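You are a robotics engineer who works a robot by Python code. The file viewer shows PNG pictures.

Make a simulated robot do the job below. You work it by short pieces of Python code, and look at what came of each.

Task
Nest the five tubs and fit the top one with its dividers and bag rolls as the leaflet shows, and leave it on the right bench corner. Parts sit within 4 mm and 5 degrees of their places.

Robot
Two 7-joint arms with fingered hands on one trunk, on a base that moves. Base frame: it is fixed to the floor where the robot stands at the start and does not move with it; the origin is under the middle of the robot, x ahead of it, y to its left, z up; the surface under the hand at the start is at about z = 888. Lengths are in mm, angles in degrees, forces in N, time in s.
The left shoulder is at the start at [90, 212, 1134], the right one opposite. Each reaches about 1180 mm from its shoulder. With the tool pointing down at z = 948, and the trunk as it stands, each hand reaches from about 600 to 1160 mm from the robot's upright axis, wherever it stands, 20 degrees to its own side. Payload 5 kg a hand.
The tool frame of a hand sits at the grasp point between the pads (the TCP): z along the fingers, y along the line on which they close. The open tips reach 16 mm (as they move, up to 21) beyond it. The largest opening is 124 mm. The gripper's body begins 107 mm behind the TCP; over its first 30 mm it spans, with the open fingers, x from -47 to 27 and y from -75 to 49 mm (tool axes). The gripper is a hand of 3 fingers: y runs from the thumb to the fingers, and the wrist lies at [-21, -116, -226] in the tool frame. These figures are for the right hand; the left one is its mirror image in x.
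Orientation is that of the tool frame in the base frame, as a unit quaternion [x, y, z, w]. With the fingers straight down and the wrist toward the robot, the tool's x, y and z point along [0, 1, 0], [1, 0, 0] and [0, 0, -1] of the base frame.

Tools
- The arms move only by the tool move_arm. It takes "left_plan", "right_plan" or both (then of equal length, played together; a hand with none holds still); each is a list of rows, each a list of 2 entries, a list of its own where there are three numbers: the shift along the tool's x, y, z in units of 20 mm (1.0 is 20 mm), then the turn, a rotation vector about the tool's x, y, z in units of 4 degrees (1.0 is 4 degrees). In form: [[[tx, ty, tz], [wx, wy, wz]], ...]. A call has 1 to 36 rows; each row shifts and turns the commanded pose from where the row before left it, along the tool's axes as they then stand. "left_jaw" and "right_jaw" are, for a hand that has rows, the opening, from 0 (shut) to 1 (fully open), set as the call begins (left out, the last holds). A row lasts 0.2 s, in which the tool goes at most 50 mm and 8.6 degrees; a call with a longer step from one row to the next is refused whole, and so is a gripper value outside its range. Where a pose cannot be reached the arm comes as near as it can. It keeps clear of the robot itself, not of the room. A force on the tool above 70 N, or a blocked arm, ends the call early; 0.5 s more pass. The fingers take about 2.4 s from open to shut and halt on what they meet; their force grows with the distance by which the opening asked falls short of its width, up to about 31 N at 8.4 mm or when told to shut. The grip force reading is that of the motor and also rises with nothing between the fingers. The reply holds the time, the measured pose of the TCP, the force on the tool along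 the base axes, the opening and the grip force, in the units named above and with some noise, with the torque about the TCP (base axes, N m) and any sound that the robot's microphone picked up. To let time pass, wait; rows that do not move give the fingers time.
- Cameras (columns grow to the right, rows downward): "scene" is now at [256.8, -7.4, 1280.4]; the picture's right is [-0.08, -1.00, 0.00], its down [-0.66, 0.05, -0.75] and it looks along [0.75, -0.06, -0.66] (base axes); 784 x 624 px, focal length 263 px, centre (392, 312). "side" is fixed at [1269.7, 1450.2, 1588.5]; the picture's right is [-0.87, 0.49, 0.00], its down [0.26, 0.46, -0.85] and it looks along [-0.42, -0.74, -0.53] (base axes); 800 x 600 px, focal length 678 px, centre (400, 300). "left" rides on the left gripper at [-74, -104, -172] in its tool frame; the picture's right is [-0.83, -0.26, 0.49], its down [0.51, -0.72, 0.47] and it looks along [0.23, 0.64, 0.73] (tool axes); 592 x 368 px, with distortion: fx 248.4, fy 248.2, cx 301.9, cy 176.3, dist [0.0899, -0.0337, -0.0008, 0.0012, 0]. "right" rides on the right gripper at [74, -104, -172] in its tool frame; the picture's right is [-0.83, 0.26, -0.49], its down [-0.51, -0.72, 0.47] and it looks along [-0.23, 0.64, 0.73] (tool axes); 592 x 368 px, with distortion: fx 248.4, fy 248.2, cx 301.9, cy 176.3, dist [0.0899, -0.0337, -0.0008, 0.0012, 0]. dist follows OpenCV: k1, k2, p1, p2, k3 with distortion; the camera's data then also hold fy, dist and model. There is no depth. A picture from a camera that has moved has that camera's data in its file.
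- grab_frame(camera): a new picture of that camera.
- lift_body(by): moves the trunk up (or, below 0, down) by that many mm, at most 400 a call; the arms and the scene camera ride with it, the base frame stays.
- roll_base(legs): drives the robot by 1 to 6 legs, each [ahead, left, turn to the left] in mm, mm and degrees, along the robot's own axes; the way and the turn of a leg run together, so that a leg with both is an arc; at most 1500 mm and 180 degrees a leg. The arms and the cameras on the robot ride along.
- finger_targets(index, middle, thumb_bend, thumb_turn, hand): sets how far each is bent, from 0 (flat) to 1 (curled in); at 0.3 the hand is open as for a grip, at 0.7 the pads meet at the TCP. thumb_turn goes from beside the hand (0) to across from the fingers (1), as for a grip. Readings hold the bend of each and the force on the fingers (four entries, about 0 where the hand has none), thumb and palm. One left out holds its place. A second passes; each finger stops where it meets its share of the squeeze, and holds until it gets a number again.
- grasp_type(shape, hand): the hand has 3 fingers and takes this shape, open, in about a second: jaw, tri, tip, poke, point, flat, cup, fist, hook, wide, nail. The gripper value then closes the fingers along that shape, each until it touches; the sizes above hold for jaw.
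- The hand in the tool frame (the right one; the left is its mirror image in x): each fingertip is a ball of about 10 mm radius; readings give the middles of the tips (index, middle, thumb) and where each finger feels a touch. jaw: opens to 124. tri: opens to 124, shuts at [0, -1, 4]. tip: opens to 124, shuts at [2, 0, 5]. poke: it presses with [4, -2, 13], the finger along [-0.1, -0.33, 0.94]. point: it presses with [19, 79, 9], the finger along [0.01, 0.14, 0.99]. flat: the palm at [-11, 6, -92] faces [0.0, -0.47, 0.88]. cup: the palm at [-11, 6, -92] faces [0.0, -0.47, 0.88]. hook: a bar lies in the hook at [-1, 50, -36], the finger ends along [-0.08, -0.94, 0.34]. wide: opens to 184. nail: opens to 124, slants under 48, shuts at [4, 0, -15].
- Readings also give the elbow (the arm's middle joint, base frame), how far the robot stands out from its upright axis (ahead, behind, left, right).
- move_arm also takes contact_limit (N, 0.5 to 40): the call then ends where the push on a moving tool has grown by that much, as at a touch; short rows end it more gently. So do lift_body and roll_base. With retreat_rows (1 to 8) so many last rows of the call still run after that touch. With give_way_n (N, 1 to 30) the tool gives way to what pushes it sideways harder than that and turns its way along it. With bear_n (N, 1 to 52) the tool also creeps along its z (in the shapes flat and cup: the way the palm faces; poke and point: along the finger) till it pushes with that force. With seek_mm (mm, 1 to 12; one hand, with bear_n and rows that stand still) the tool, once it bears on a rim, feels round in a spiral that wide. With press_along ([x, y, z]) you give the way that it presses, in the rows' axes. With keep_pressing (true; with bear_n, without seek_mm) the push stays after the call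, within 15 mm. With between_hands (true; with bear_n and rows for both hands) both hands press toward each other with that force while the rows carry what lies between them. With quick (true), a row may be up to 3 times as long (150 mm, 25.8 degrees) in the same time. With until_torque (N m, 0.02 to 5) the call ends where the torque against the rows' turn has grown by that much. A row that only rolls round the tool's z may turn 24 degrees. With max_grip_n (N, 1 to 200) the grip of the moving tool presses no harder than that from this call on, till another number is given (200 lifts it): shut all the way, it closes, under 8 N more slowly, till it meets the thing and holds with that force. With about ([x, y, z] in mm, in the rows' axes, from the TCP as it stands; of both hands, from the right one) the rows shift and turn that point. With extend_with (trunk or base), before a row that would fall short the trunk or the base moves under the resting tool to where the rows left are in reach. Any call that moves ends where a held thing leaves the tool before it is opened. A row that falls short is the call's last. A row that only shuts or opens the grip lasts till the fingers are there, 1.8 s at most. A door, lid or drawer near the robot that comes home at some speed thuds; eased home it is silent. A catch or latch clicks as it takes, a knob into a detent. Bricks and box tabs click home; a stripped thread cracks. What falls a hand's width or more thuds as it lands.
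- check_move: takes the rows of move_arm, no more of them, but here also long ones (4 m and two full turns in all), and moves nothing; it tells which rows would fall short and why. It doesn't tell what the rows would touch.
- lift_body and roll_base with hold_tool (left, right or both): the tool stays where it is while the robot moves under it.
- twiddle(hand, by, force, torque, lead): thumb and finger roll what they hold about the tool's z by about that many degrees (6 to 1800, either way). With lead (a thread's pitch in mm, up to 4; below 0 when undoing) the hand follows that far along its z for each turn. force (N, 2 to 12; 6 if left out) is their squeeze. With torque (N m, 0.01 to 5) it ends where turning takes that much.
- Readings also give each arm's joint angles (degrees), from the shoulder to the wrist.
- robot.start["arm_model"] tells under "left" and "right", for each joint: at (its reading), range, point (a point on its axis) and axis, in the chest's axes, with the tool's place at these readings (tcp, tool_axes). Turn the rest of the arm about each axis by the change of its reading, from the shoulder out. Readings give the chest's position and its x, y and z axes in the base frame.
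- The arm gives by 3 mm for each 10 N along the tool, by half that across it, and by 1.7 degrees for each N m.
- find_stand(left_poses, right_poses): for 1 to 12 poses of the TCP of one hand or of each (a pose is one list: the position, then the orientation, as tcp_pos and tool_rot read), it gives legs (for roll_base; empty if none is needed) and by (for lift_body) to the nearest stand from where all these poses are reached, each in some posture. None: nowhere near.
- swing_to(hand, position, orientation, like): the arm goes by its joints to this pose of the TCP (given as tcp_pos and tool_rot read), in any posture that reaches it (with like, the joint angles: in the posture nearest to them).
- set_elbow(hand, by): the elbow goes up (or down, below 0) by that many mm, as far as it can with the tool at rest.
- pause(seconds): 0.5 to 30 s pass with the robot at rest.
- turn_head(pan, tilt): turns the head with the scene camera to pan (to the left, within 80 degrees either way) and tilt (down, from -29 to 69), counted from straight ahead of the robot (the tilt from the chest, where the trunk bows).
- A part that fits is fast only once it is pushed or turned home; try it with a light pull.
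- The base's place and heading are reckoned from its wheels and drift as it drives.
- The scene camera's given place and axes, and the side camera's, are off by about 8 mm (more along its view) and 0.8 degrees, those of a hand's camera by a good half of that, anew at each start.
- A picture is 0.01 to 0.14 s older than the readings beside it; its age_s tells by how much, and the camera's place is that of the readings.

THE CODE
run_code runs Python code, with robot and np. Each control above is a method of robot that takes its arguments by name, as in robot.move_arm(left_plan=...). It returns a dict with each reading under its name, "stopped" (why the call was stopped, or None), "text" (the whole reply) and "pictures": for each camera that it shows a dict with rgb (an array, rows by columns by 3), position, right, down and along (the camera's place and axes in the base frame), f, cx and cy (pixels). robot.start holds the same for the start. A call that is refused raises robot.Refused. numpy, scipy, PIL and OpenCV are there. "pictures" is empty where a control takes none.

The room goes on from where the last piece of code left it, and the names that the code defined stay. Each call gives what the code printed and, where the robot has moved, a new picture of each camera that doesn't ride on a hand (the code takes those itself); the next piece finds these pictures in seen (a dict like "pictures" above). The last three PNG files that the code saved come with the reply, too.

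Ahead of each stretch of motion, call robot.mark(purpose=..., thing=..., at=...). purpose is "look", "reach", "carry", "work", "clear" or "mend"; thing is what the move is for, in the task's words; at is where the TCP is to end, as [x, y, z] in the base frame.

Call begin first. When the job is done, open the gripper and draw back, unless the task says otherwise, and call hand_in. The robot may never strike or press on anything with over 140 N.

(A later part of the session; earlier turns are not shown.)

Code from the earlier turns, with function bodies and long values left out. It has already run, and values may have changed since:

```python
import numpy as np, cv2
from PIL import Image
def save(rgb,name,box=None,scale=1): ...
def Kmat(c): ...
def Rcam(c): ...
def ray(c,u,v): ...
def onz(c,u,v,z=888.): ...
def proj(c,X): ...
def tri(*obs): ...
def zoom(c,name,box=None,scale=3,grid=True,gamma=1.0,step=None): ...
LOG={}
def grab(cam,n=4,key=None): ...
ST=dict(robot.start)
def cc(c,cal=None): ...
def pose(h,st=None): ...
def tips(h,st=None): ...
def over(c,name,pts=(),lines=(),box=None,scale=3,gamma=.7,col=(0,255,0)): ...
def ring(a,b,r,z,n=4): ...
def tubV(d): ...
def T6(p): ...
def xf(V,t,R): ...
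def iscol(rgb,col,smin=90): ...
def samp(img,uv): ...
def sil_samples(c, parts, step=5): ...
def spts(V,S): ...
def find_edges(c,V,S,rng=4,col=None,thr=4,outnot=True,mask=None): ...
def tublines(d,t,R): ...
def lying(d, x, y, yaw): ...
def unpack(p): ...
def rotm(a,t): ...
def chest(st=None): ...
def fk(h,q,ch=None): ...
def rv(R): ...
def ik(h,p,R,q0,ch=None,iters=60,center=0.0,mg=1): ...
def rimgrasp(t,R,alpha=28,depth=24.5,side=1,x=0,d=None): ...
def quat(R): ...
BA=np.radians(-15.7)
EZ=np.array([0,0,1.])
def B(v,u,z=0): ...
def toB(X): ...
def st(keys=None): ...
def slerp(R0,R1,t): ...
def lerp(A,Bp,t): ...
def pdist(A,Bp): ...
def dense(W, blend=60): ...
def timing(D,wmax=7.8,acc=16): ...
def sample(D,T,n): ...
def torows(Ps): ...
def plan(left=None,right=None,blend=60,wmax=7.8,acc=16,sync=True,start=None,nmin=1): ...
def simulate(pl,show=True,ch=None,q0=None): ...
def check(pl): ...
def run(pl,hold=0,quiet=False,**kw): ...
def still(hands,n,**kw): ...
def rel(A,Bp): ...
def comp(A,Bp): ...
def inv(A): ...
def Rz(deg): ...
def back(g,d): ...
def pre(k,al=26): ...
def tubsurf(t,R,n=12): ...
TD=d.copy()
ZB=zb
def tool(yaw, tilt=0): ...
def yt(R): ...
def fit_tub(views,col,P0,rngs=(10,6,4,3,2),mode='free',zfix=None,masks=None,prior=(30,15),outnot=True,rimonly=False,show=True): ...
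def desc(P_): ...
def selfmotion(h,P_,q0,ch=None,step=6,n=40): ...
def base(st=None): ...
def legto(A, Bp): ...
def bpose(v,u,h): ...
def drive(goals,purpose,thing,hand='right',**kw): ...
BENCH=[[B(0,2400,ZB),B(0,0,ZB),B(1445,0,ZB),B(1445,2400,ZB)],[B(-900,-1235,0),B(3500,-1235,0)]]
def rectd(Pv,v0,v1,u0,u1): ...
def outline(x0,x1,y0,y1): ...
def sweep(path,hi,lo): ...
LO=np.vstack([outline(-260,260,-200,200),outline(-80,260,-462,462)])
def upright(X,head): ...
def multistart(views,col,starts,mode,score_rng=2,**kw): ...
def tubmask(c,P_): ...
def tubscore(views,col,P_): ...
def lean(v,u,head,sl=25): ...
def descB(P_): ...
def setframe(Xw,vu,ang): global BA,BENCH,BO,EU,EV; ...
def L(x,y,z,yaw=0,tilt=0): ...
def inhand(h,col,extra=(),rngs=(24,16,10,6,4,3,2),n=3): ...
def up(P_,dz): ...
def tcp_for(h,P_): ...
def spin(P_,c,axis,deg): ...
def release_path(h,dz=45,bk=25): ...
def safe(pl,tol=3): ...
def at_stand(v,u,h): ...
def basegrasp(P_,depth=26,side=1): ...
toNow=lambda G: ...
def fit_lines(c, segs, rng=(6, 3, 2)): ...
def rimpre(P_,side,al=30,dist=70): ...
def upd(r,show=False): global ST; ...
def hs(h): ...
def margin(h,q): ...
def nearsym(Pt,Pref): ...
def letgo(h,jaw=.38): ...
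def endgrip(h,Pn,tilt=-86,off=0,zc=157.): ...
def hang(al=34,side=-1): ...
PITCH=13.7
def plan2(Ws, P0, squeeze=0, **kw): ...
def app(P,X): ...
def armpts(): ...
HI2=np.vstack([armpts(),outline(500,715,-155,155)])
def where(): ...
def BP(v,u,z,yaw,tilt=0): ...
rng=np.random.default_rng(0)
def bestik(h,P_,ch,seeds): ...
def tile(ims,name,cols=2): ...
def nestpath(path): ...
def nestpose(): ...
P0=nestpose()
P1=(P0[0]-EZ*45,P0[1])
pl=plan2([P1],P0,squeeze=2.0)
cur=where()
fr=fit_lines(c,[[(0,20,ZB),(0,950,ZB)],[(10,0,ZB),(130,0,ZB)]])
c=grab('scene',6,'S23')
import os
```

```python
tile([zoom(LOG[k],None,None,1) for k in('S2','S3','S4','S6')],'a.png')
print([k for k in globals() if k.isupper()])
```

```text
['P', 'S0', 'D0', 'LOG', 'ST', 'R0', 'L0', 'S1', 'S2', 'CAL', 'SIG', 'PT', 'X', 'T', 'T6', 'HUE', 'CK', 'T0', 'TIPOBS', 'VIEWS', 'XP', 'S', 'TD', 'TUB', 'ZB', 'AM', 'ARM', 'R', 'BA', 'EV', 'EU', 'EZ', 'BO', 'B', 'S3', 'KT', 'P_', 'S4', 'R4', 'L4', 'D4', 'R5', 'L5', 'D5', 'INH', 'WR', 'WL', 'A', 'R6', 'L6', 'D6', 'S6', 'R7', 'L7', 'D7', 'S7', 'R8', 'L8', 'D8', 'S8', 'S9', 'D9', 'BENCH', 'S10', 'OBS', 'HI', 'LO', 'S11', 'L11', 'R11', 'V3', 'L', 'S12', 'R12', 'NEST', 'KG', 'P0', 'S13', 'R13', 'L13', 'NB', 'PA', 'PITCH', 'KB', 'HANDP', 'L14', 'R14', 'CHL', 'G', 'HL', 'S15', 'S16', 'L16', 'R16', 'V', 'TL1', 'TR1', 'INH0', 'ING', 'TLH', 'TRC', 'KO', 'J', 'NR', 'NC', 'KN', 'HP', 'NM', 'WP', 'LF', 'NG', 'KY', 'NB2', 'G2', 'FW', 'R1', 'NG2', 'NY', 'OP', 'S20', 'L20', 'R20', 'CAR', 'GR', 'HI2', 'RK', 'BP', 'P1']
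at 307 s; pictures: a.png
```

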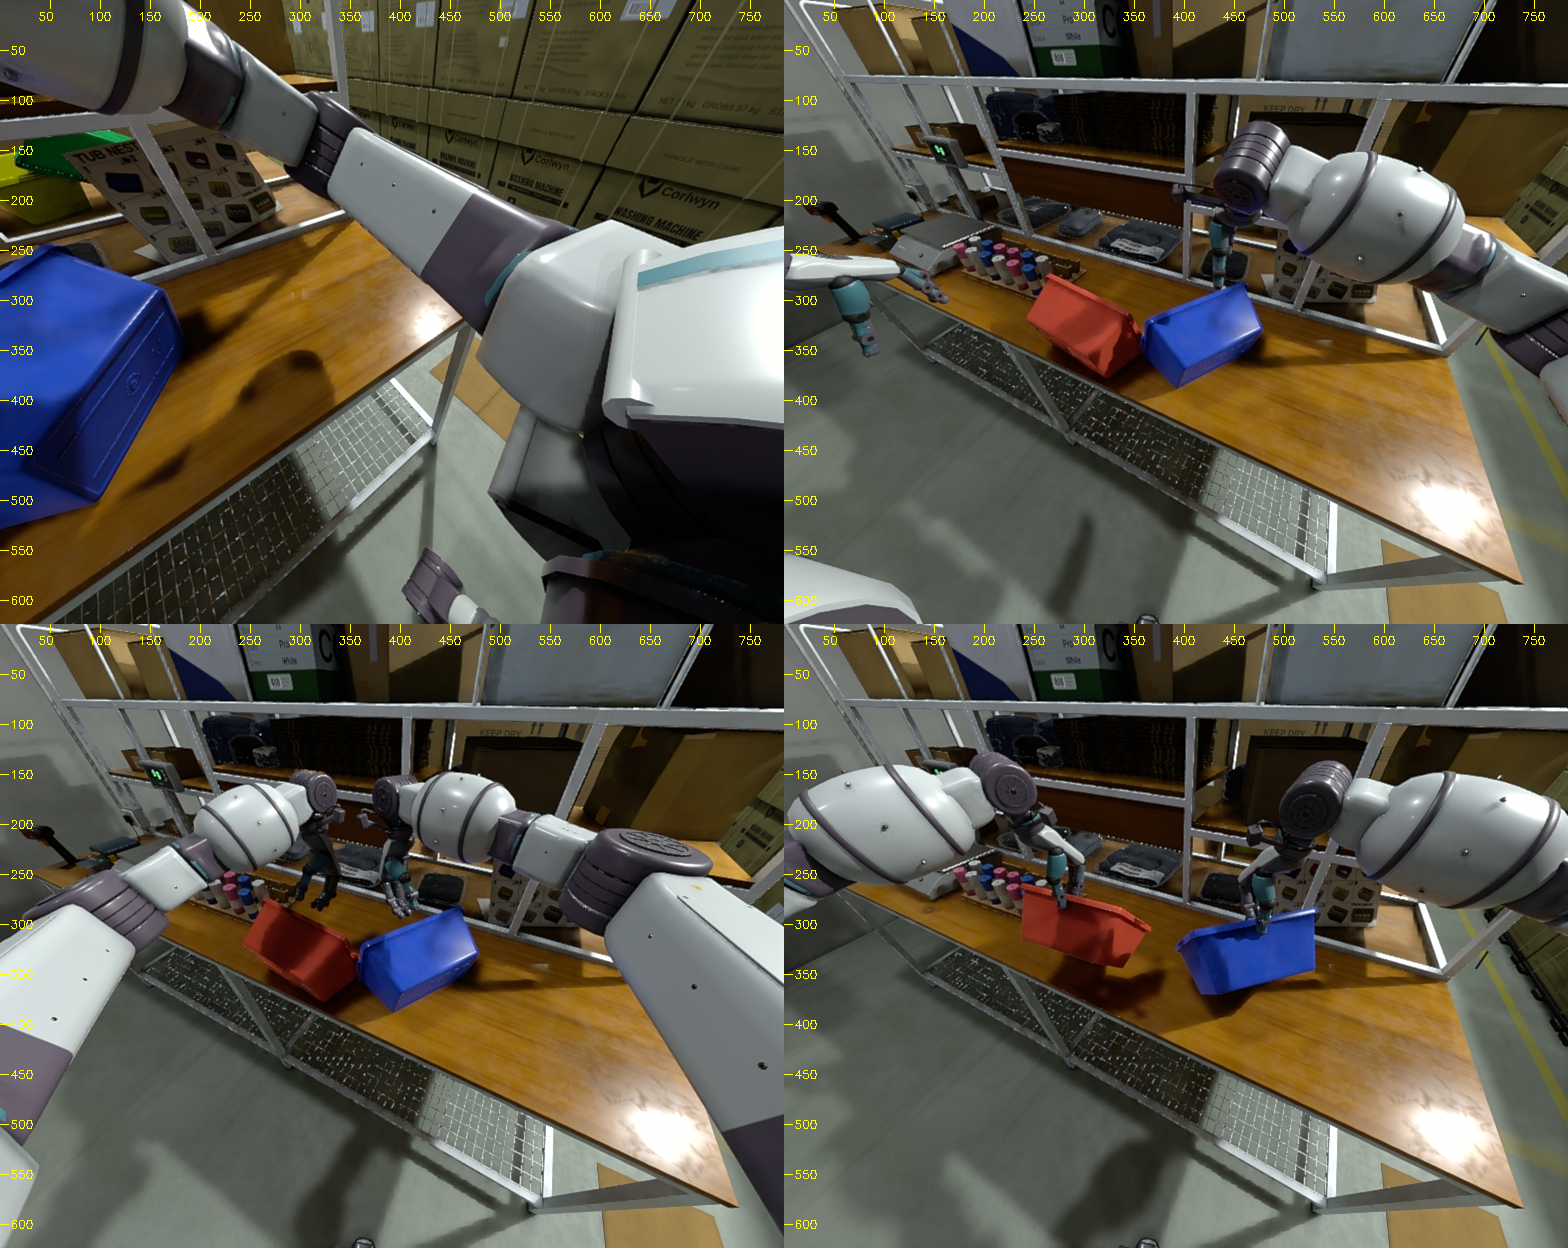

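```python
def warp(c,quad,W=1100,H=950,g=.55):
    M=cv2.getPerspectiveTransform(np.float32(quad),np.float32([[0,0],[W,0],[W,H],[0,H]]))
    im=cv2.warpPerspective(c['rgb'],M,(W,H),flags=cv2.INTER_LANCZOS4).astype(np.float32)
    im=np.clip(im/np.percentile(im,98),0,1)**g*255
    return im.astype(np.uint8)
Image.fromarray(warp(LOG['S2'],[(62,152),(236,118),(284,208),(166,266)])).save('a.png')
Image.fromarray(warp(LOG['S0'],[(430,152),(553,143),(547,243),(436,252)])).save('b.png')
```

```text
at 307 s; pictures: a.png, b.png
```

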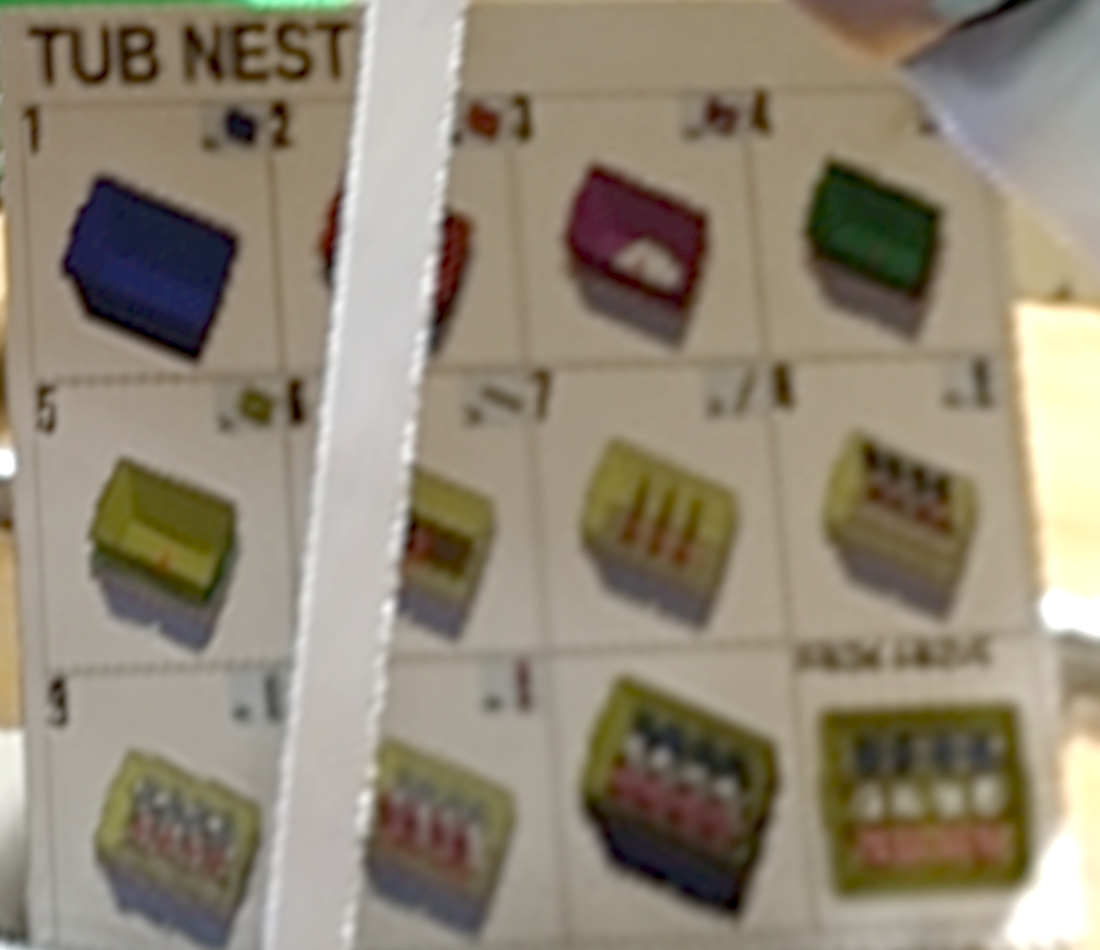

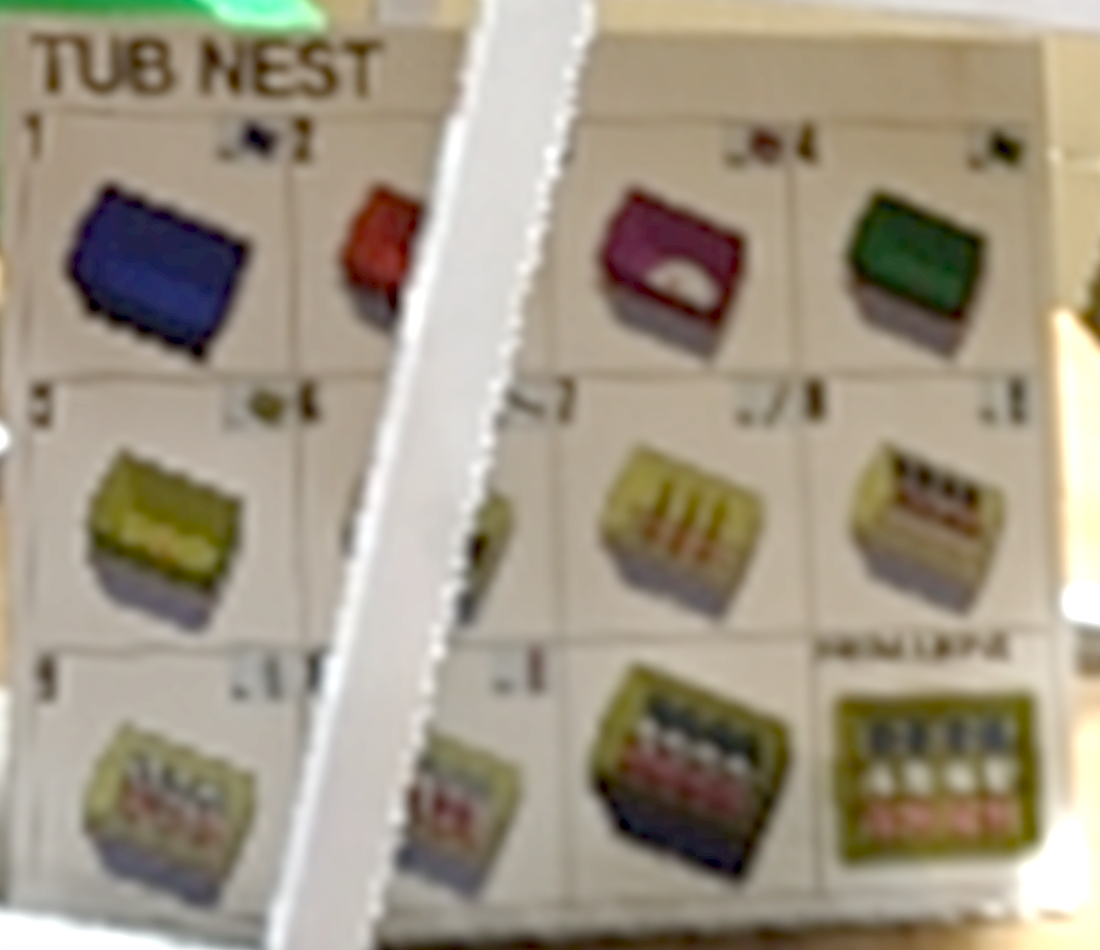

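```python
r=drive([bpose(-495,985,0)],'carry','nested tubs')
print(where()); hs('left'); hs('right'); print(np.linalg.norm(pose('left')[0]-pose('right')[0]))
c=cc(grab('scene',3,'S24'))
over(c,'a.png',lines=BENCH,scale=1.6)
```

```text
legs [[-14.0, 774.6, 0.38]]
[] goal [ 32.1 530.  -14.1] got [33.6, 539.3, -14.7]
(np.float64(-495.8), np.float64(994.4), np.float64(-0.6))
left w 50.3 g 9.3 ff [15.3, 7.2, 0.1, 0.0, 11.3, 0.1] tips [[-7.6, 37.8, 5.0], [15.5, 34.4, 4.9], [-0.8, -33.5, 2.7]] touch [[-8.3, 33.0, 8.8], [19.5, 35.6, 13.1], [-0.5, -28.8, 7.0]] F [3.5, 12.3, -6.4] M [-0.07, 0.04, 0.05]
right w 48.6 g 25.7 ff [24.2, 19.4, 0.0, 0.0, 25.1, 0.0] tips [[7.7, 36.9, 4.9], [-14.6, 34.4, 4.5], [2.3, -31.9, 3.2]] touch [[8.3, 33.2, 8.8], [-18.1, 36.7, 14.4], [2.1, -28.0, 4.5]] F [-2.1, -10.4, -6.2] M [0.0, -0.08, -0.13]
324.57820321149103
at 330 s; pictures: scene, side, a.png
```

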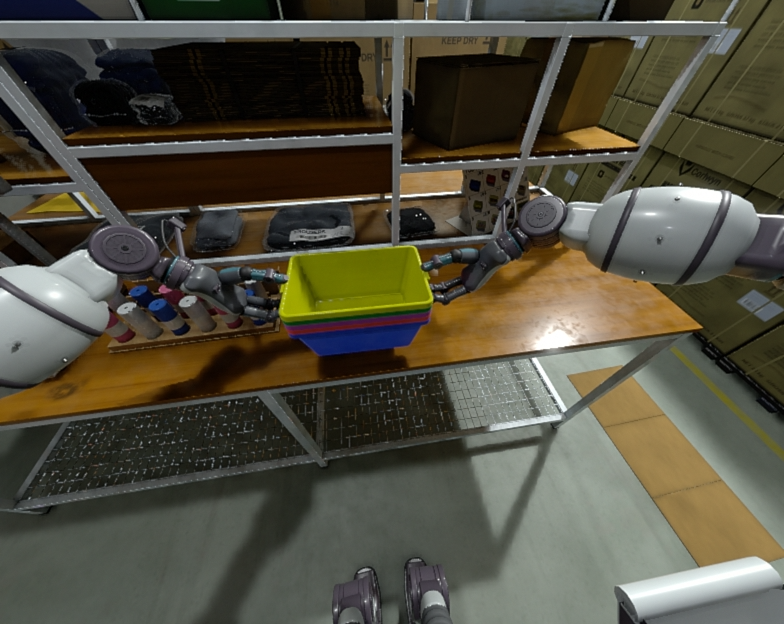

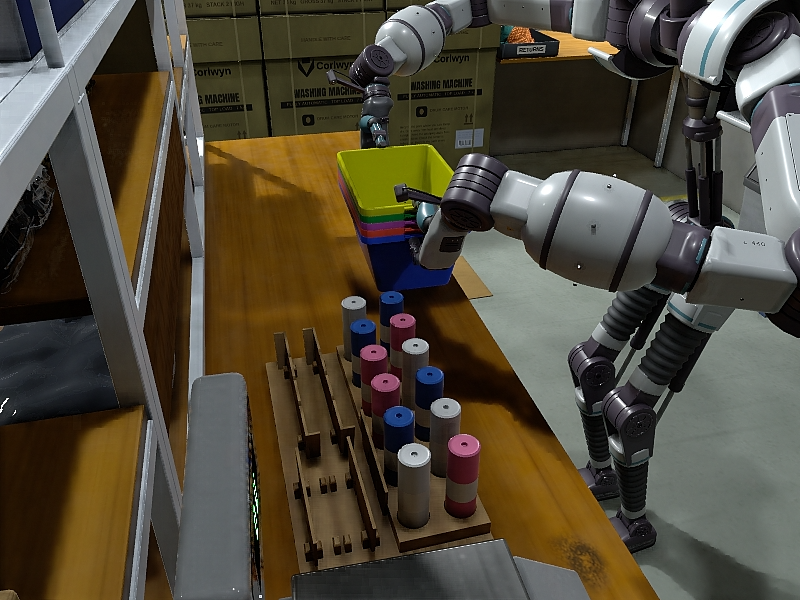

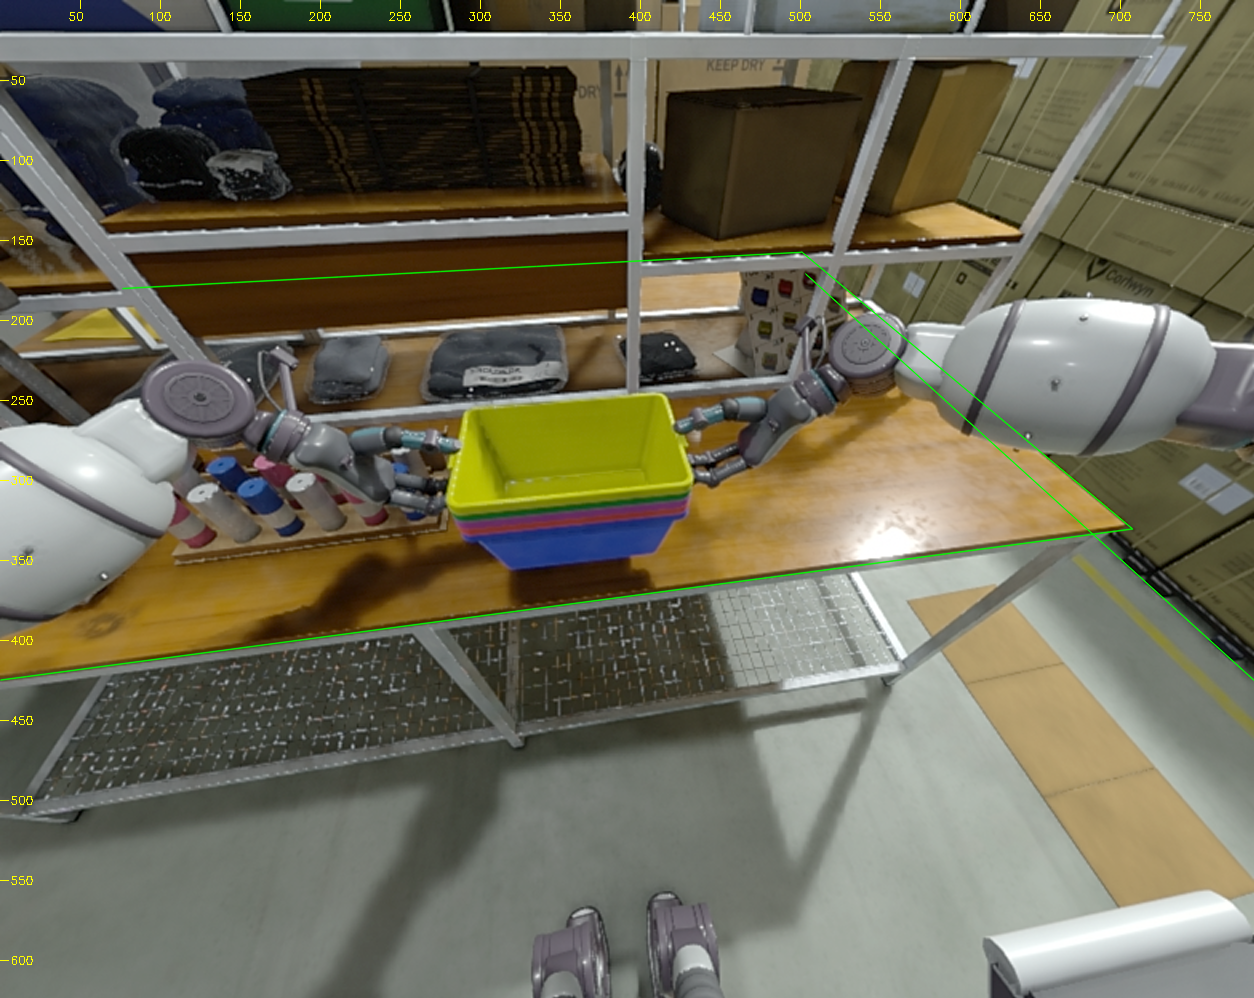

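```python
c=cc(LOG['S24'])
fr=fit_lines(c,[[(0,20,ZB),(0,1750,ZB)],[(10,0,ZB),(130,0,ZB)]]); setframe(*fr); print(where())
for p in((189,302),(159,305),(126,309),(139,292)): print(toB(onz(c,*p,1020.4)).round())
P0=nestpose(); print(toB(P0[0]),yt(pose('left')[1]))
NP=fit_tub([c],'blue',P0,rngs=(6,4,3,2)); print(toB(NP[0]),NP[1].round(3), np.degrees(np.arctan2(NP[1][1,0],NP[1][0,0])-BA))
NPy=fit_tub([c],'yellow',(P0[0]+EZ*4*PITCH,P0[1]),rngs=(6,4,3,2),rimonly=True); print(toB(NPy[0]),NPy[1].round(3))
print(toB(pose('left')[0]),toB(pose('right')[0]))
over(c,'a.png',lines=tublines(TD,*NP)+tublines(TD,*NPy),box=(100,220,500,400),scale=3.5)
```

```text
frame shift [7.4 1.2 0.5] 80 0.24
(np.float64(-497.6), np.float64(996.4), np.float64(-1.1))
[ 198. 1412. 1020.]
[ 199. 1481. 1020.]
[ 197. 1555. 1020.]
[ 257. 1552. 1020.]
[118.8 988.7 934.2] (np.float64(76.1), np.float64(-84.5), np.float64(0.1))
blue n [50] med 0.11 dx [ 1.   3.4 -8.5 -0.   0.7  0.1]
[117.9 992.  925.7] [[ 0.3 -1.   0. ]
 [ 1.   0.3  0. ]
 [-0.   0.   1. ]] 88.72908850890965
yellow n [123] med 0.29 dx [-3.   2.4 -5.1  0.5  0.9 -0. ]
[113.8 990.9 983.9] [[ 0.3 -1.   0. ]
 [ 1.   0.3 -0. ]
 [ 0.   0.   1. ]]
[ 122.7 1151.  1087.9] [ 115.   826.5 1088.5]
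at 330 s; pictures: a.png
```

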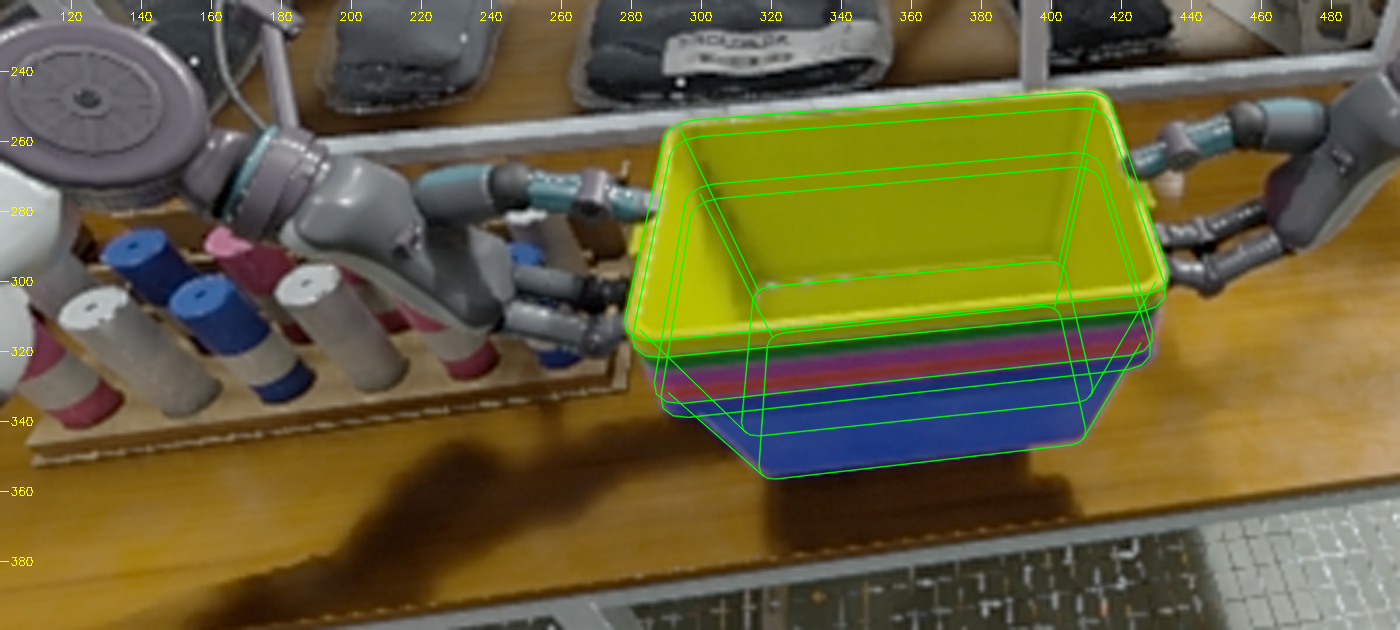

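```python
P0=nestpose()
robot.mark(purpose='carry',thing='nested tubs',at=(pose('left')[0]-EZ*42).round().tolist())
pl=plan2([(P0[0]-EZ*28,P0[1],14),(P0[0]-EZ*50,P0[1],3)],P0); safe(pl); print(len(pl['left']))
r=run(pl,contact_limit=5); print(r['stopped']); hs('left'); hs('right'); print(toB(pose('left')[0]),toB(pose('right')[0]))
```

```text
10
STOPPED stopped in row 8 (left hand): the force on the tool changed by as much as was asked; the commanded pose now lies on the row's line, as far along as the tool got
| left joints allow a turn about the tool's z of: [280.0, -90.0] right joints allow a turn about the tool's z of: [90.0, -270.0] stopped in row 8 (left hand): the force on the tool changed by as much as was asked; the commanded pose now lies on the row's line, as far along as the tool got
left off [2.4 3.8 9.5] ang 0.4
right off [ 1.3 -6.4  8.3] ang 1.1
stopped in row 8 (left hand): the force on the tool changed by as much as was asked; the commanded pose now lies on the row's line, as far along as the tool got
left w 50.4 g 5.0 ff [12.4, 8.0, 0.1, 0.1, 6.1, 0.0] tips [[-7.6, 36.9, 4.9], [14.9, 34.8, 4.7], [-0.4, -34.2, 3.0]] touch [[-8.4, 32.2, 8.1], [17.8, 35.0, 12.8], [0.1, -28.7, 5.8]] F [1.5, 7.4, -6.2] M [0.08, 0.04, 0.06]
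right w 38.7 g 30.4 ff [14.3, 9.4, 0.0, 0.0, 37.8, 0.1] tips [[7.6, 29.5, 4.8], [-16.4, 33.2, 4.7], [2.8, -26.1, 1.2]] touch [[8.0, 29.6, 14.9], [-17.8, 30.1, 15.6], [-3.1, -27.0, 12.8]] F [-1.6, -7.0, -3.0] M [0.38, 0.06, -0.07]
[ 124.1 1155.2 1047.4] [ 117.8  820.6 1046.8]
at 333 s; pictures: scene, side
```

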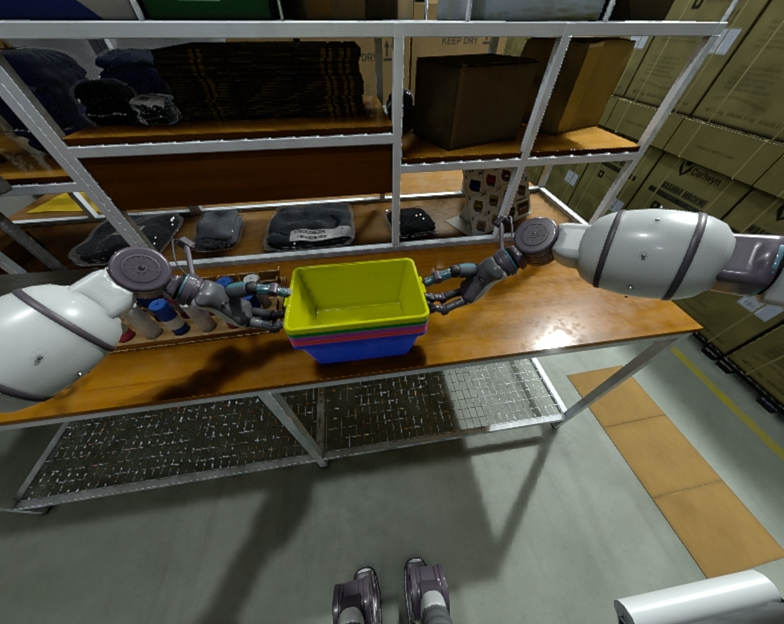

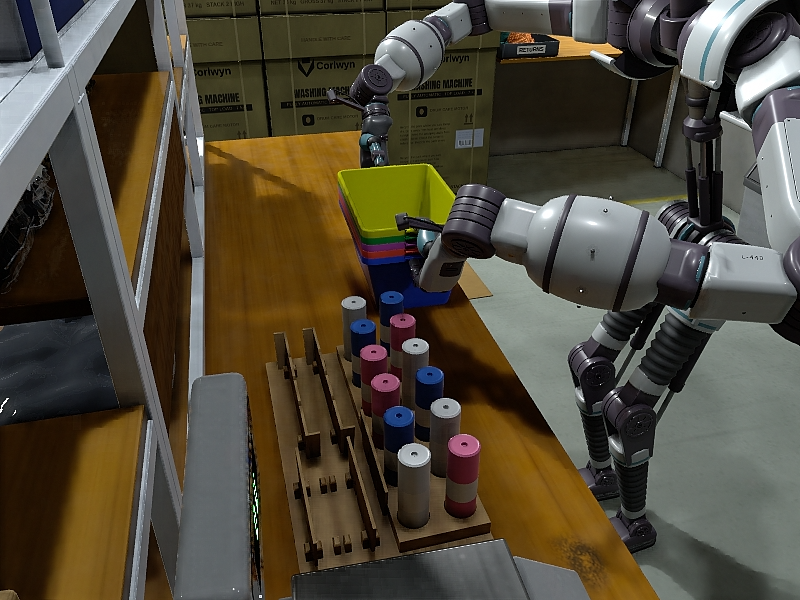

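```python
robot.mark(purpose='carry',thing='nested tubs',at=(pose('left')[0]-EZ*4).round().tolist())
pl={h:[pose(h)]+[(pose(h)[0]-EZ*d,pose(h)[1]) for d in(1.5,3,4)] for h in('left','right')}
r=run(pl,hold=2,contact_limit=7); hs('left'); hs('right'); print(toB(pose('left')[0]),toB(pose('right')[0]),ST['left_mean force'],ST['right_mean force'])
c=cc(grab('scene',3,'S25')); cd=grab('side',3,'D25')
NP=fit_tub([c],'blue',(NP[0]-EZ*38,NP[1]),rngs=(6,4,3,2)); print(toB(NP[0]),NP[1][2].round(3), np.degrees(np.arctan2(NP[1][1,0],NP[1][0,0])-BA))
tile([zoom(c,None,(230,240,480,380),4),zoom(cd,None,(300,130,500,330),3.5)],'a.png',1)
```

```text
| left joints allow a turn about the tool's z of: [270.0, -90.0] right joints allow a turn about the tool's z of: [90.0, -270.0]
left off [1.7 0.1 2.2] ang 0.1
right off [-1.1  0.1  5.7] ang 0.3
left w 50.1 g 5.2 ff [9.2, 3.0, 0.1, 0.0, 6.8, 0.1] tips [[-7.5, 36.7, 4.8], [14.7, 34.8, 5.5], [-2.0, -35.3, 2.5]] touch [[-8.7, 30.9, 9.4], [16.6, 33.3, 13.4], [-0.9, -30.4, 7.3]] F [2.5, 6.2, -1.2] M [-0.05, 0.04, 0.05]
right w 37.9 g 31.3 ff [13.2, 8.3, 0.0, 0.0, 38.8, 0.1] tips [[7.9, 28.1, 5.0], [-16.2, 32.0, 4.6], [2.4, -26.7, 2.3]] touch [[8.4, 29.1, 15.1], [-19.1, 28.3, 15.7], [-3.2, -27.4, 12.5]] F [-2.1, -7.9, 1.5] M [0.49, 0.02, -0.12]
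[ 125.8 1155.7 1045.6] [ 116.7  820.4 1048.5] [2.8, 7.53, -0.62] [-1.61, -9.07, 1.69]
blue n [45] med 0.13 dx [-1.1  4.1  4.  -0.7 -0.2 -0.4]
[116.4 994.7 891.7] [-0.  0.  1.] 88.29790897294147
at 335 s; pictures: scene, side, a.png
```

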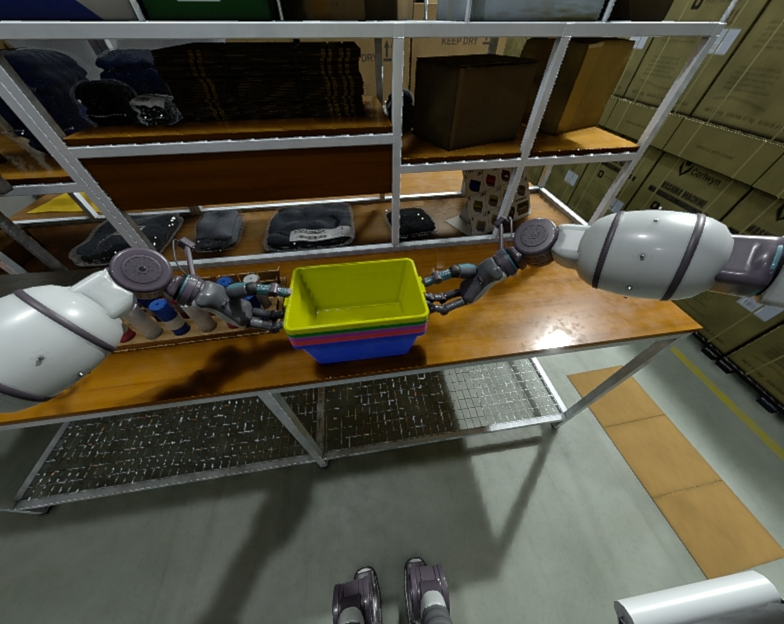

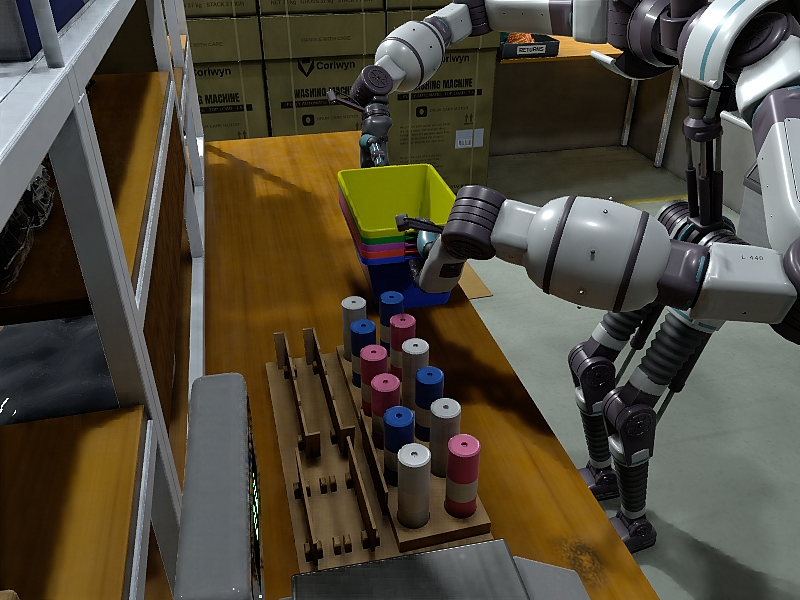

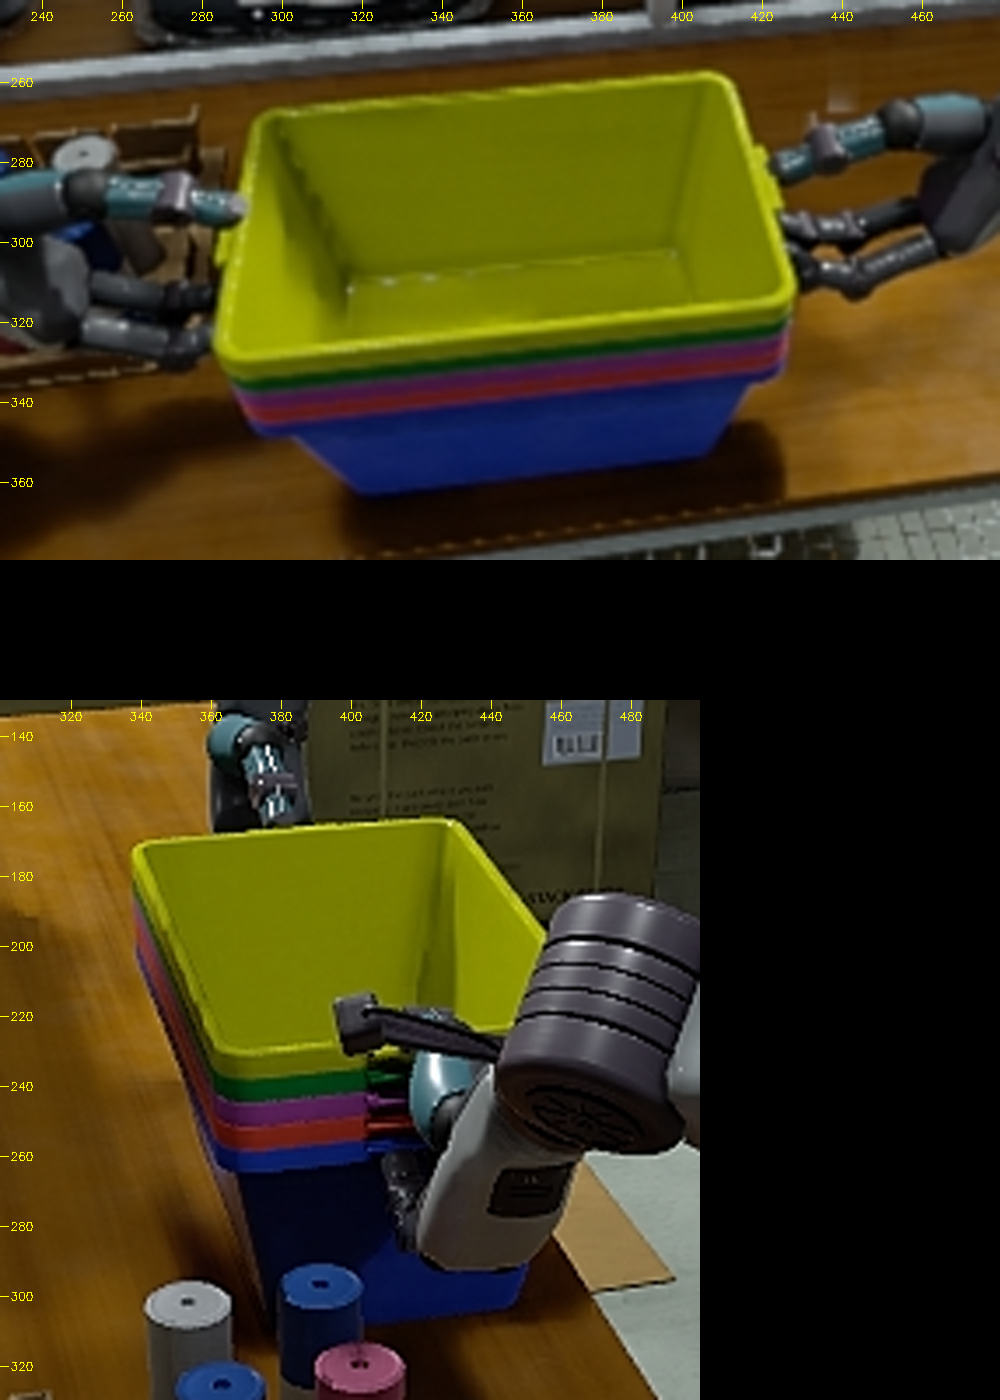

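```python
cd=grab('side',8,'D25')
zoom(cd,'a.png',(255,310,405,480),7,gamma=.6); zoom(cd,'b.png',(280,410,430,580),7,gamma=.6)
cs=grab('scene',6,'S25'); zoom(cs,'c.png',(110,250,300,360),7,gamma=.6)
```

```text
at 339 s; pictures: a.png, b.png, c.png
```

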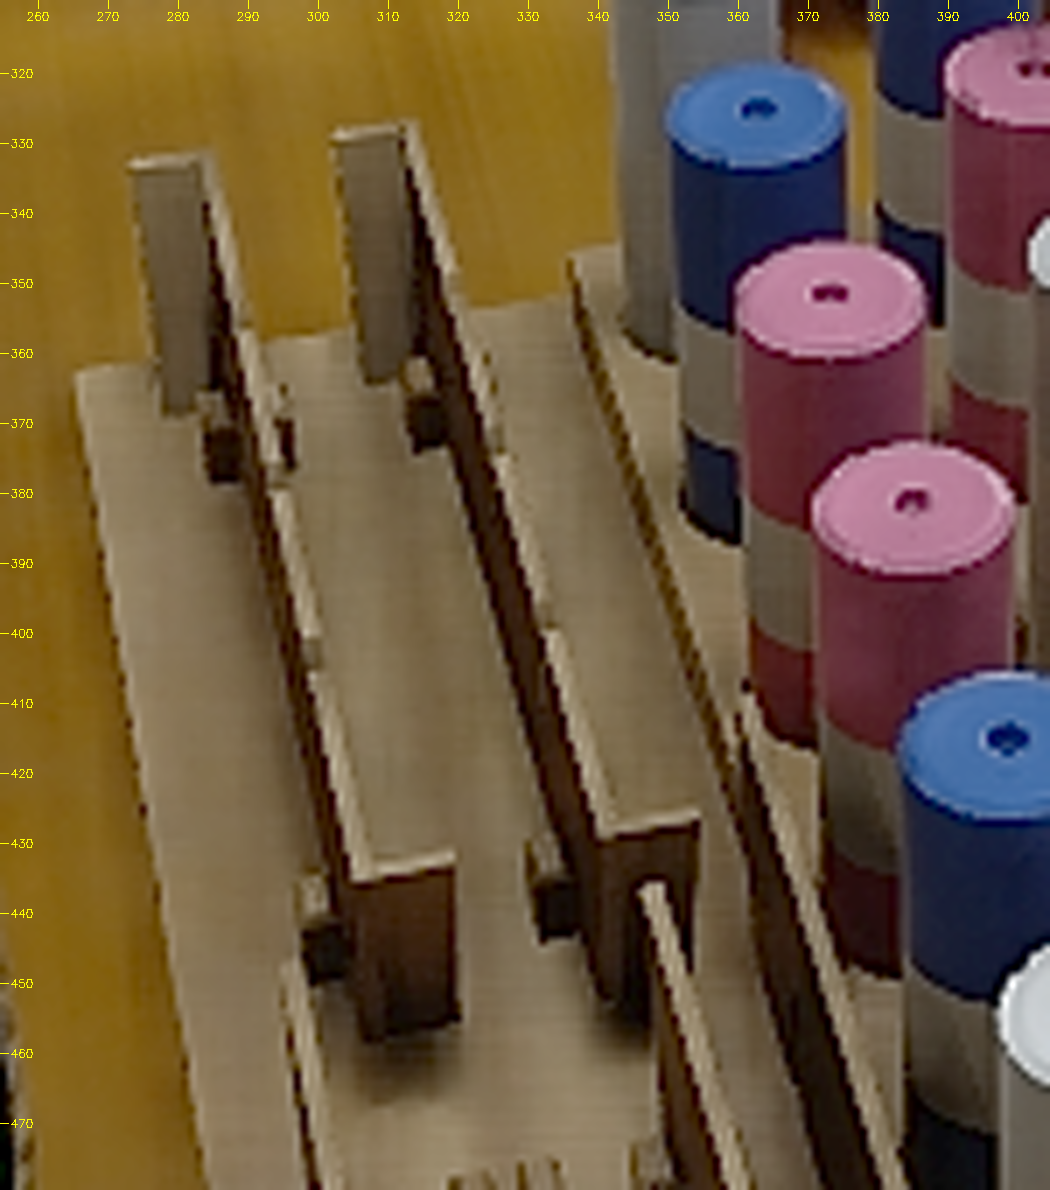

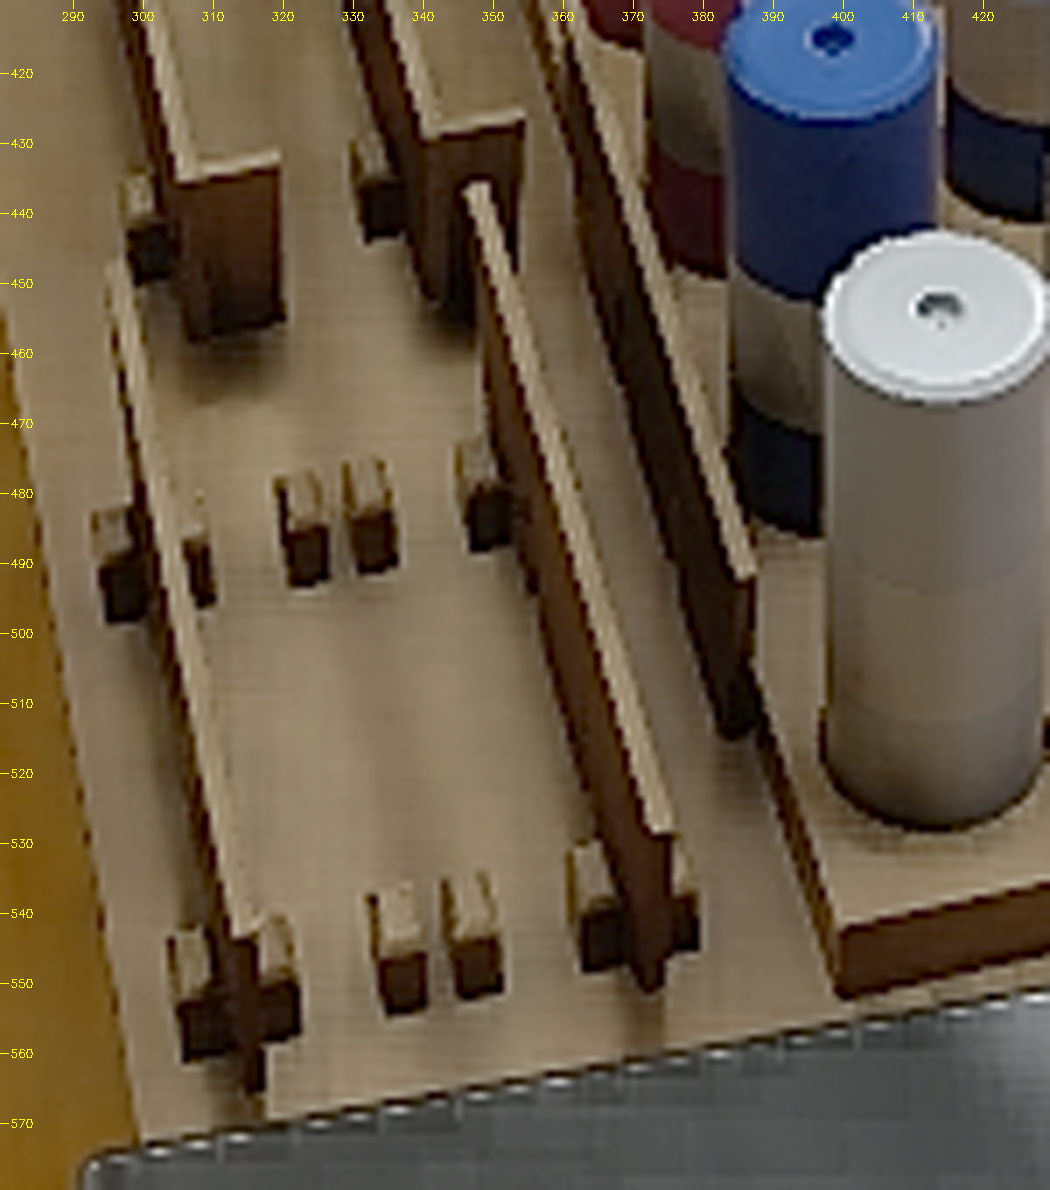

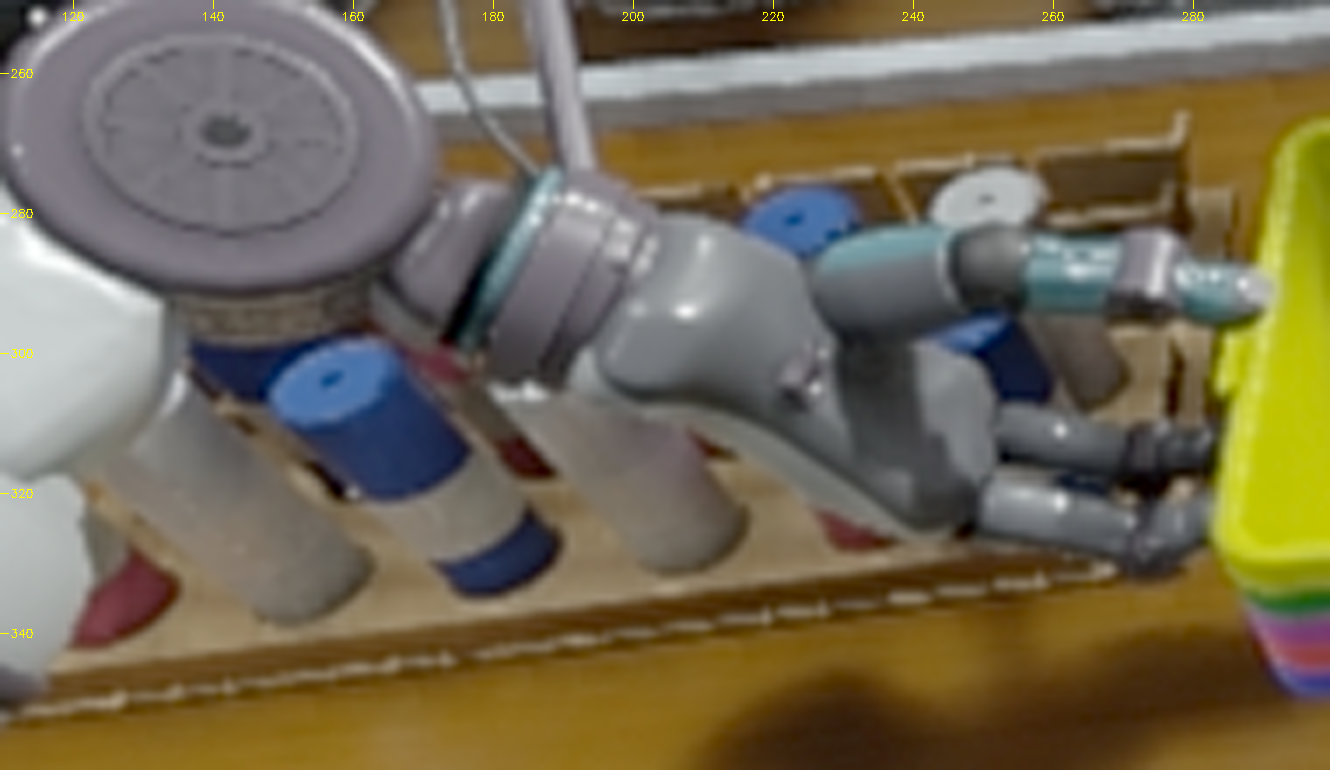

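```python
from scipy.optimize import minimize
CR=LOG['R22']; CAMT={}
for h,k in(('right','R22'),('left','L22')):
    c=LOG[k]; CAMT[h]=rel(pose(h,c['state']),(np.array(c['position']),Rcam(c)))
def vcam(h,P_):
    c=dict(LOG['R22' if h=='right' else 'L22']); t,R=comp(P_,CAMT[h]); c['position']=t; c['right'],c['down'],c['along']=R.T; return c
def caps(h):
    m=np.array([1 if h=='right' else -1,1,1]); out=[]
    for a,b,r in(((-4,45,-75),(-4,20,0),25),((0,-20,-105),(0,-40,-45),20),((0,-40,-45),(0,-20,4),13),((-5,25,-85),(-10,-45,-160),36),((-10,-45,-160),(-21,-116,-226),48),((74,-104,-172),(20,-80,-180),22)):
        for s in np.linspace(0,1,4): out.append(np.r_[(np.array(a)*(1-s)+np.array(b)*s)*m,r])
    return np.array(out)
CP={h:caps(h) for h in('left','right')}
tgt=np.array([B(116+dv,995+du,1005) for dv in(-65,65) for du in(-110,110)])
ch=chest(); qR=np.array(ST['right_joint angles'])
def mkR(x): return B(*x[:3]),tool(x[3]+np.degrees(BA),x[4])@Rz(x[5])
def cost(x,show=False):
    P_=mkR(x); W=toB(app(P_,CP['right'][:,:3])); r=CP['right'][:,3]; c=vcam('right',P_); cb=toB(c['position'])
    pen=np.maximum(W[:,1]+r-812,0).sum()+np.maximum(935-(W[:,2]-r),0).sum()+np.maximum(W[:,0]+r-460,0).sum()
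    q=(tgt-c['position'])@Rcam(c); uv=q[:,:2]/np.maximum(q[:,2:],20)*248+[302,176]
    pen+=np.maximum(25-uv[:,0],0).sum()+np.maximum(25-uv[:,1],0).sum()+np.maximum(uv[:,1]-345,0).sum()+np.maximum(uv[:,0]-290,0).sum()
    vis=848+(848-cb[1])*(1078-1005)/max(cb[2]-1078,10); pen+=max(vis-885,0)*3
    d=np.linalg.norm(c['position']-B(116,995,1005))
    if show: print(np.round(x),'pen',round(pen),'d',round(d),'cam',cb.round(),uv.round().tolist())
    return pen*3+d+abs(cb[0]-116)*.5+.3*abs(x[5])
res=[]
for i in range(14):
    x0=np.array([150,760,1100,rng.uniform(-10,90),rng.uniform(-60,20),rng.uniform(-20,20)])+rng.normal(size=6)*[50,20,40,0,0,0]
    s=minimize(cost,x0,method='Powell',options=dict(maxiter=12,xtol=.2)); res.append((s.fun,s.x))
for f,x in sorted(res,key=lambda t:t[0])[:7]:
    cost(x,True); print(round(f),bestik('right',mkR(x),ch,[qR]))
```

```text
[ 176.  763. 1123.   11.  -19.  -18.] pen 0 d 383 cam [ 110.  789. 1328.] [[127.0, 210.0], [25.0, 55.0], [229.0, 155.0], [139.0, 25.0]]
392 (np.float64(39.63274167585671), array([102.8,  54.6, -83.4, 101.9,  89.1, -75.4,  19.2]))
[ 187.  759. 1143.   19.  -19.  -12.] pen 0 d 399 cam [ 116.  788. 1346.] [[117.0, 205.0], [25.0, 49.0], [220.0, 156.0], [139.0, 25.0]]
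403 (np.float64(37.778619536223545), array([104.9,  53.4, -83.7, 100.1,  89.5, -77.2,  16. ]))
[ 204.  761. 1111.   89.    1.   47.] pen 0 d 378 cam [  74.  743. 1285.] [[64.0, 195.0], [25.0, 26.0], [205.0, 169.0], [153.0, 42.0]]
414 (np.float64(37.65093188775219), array([ 96.1,  60.4, -79.2, 106.3,  85. , -56.8,   3.1]))
[ 225.  760. 1139.   37.    3.   -8.] pen 1 d 401 cam [  91.  732. 1306.] [[40.0, 202.0], [25.0, 41.0], [186.0, 182.0], [148.0, 59.0]]
418 (np.float64(41.20631953447523), array([ 96.9,  58.9, -77.1, 102.8,  89.2, -57.1,  -3.8]))
[ 196.  763. 1158.   12.  -16.  -19.] pen 0 d 413 cam [ 116.  783. 1359.] [[111.0, 223.0], [25.0, 75.0], [213.0, 173.0], [135.0, 51.0]]
418 (np.float64(40.090051722287185), array([104.6,  54.1, -81.9, 100.2,  89.8, -74.9,  15.9]))
[ 140.  765. 1104.   41.   -2.   10.] pen 1 d 365 cam [  16.  779. 1281.] [[128.0, 197.0], [28.0, 28.0], [238.0, 155.0], [155.0, 29.0]]
419 (np.float64(25.58401008004499), array([ 98. ,  64.6, -82.4, 118.4,  73.5, -60.5,  24.8]))
[ 193.  753. 1174.   33.  -17.   -0.] pen 0 d 421 cam [ 110.  788. 1372.] [[107.0, 197.0], [25.0, 40.0], [210.0, 156.0], [139.0, 25.0]]
424 (np.float64(36.219805023674795), array([108. ,  53.1, -83.9, 100.4,  88.7, -78.8,  13.4]))
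at 339 s; pictures: none, as the robot has not moved
```

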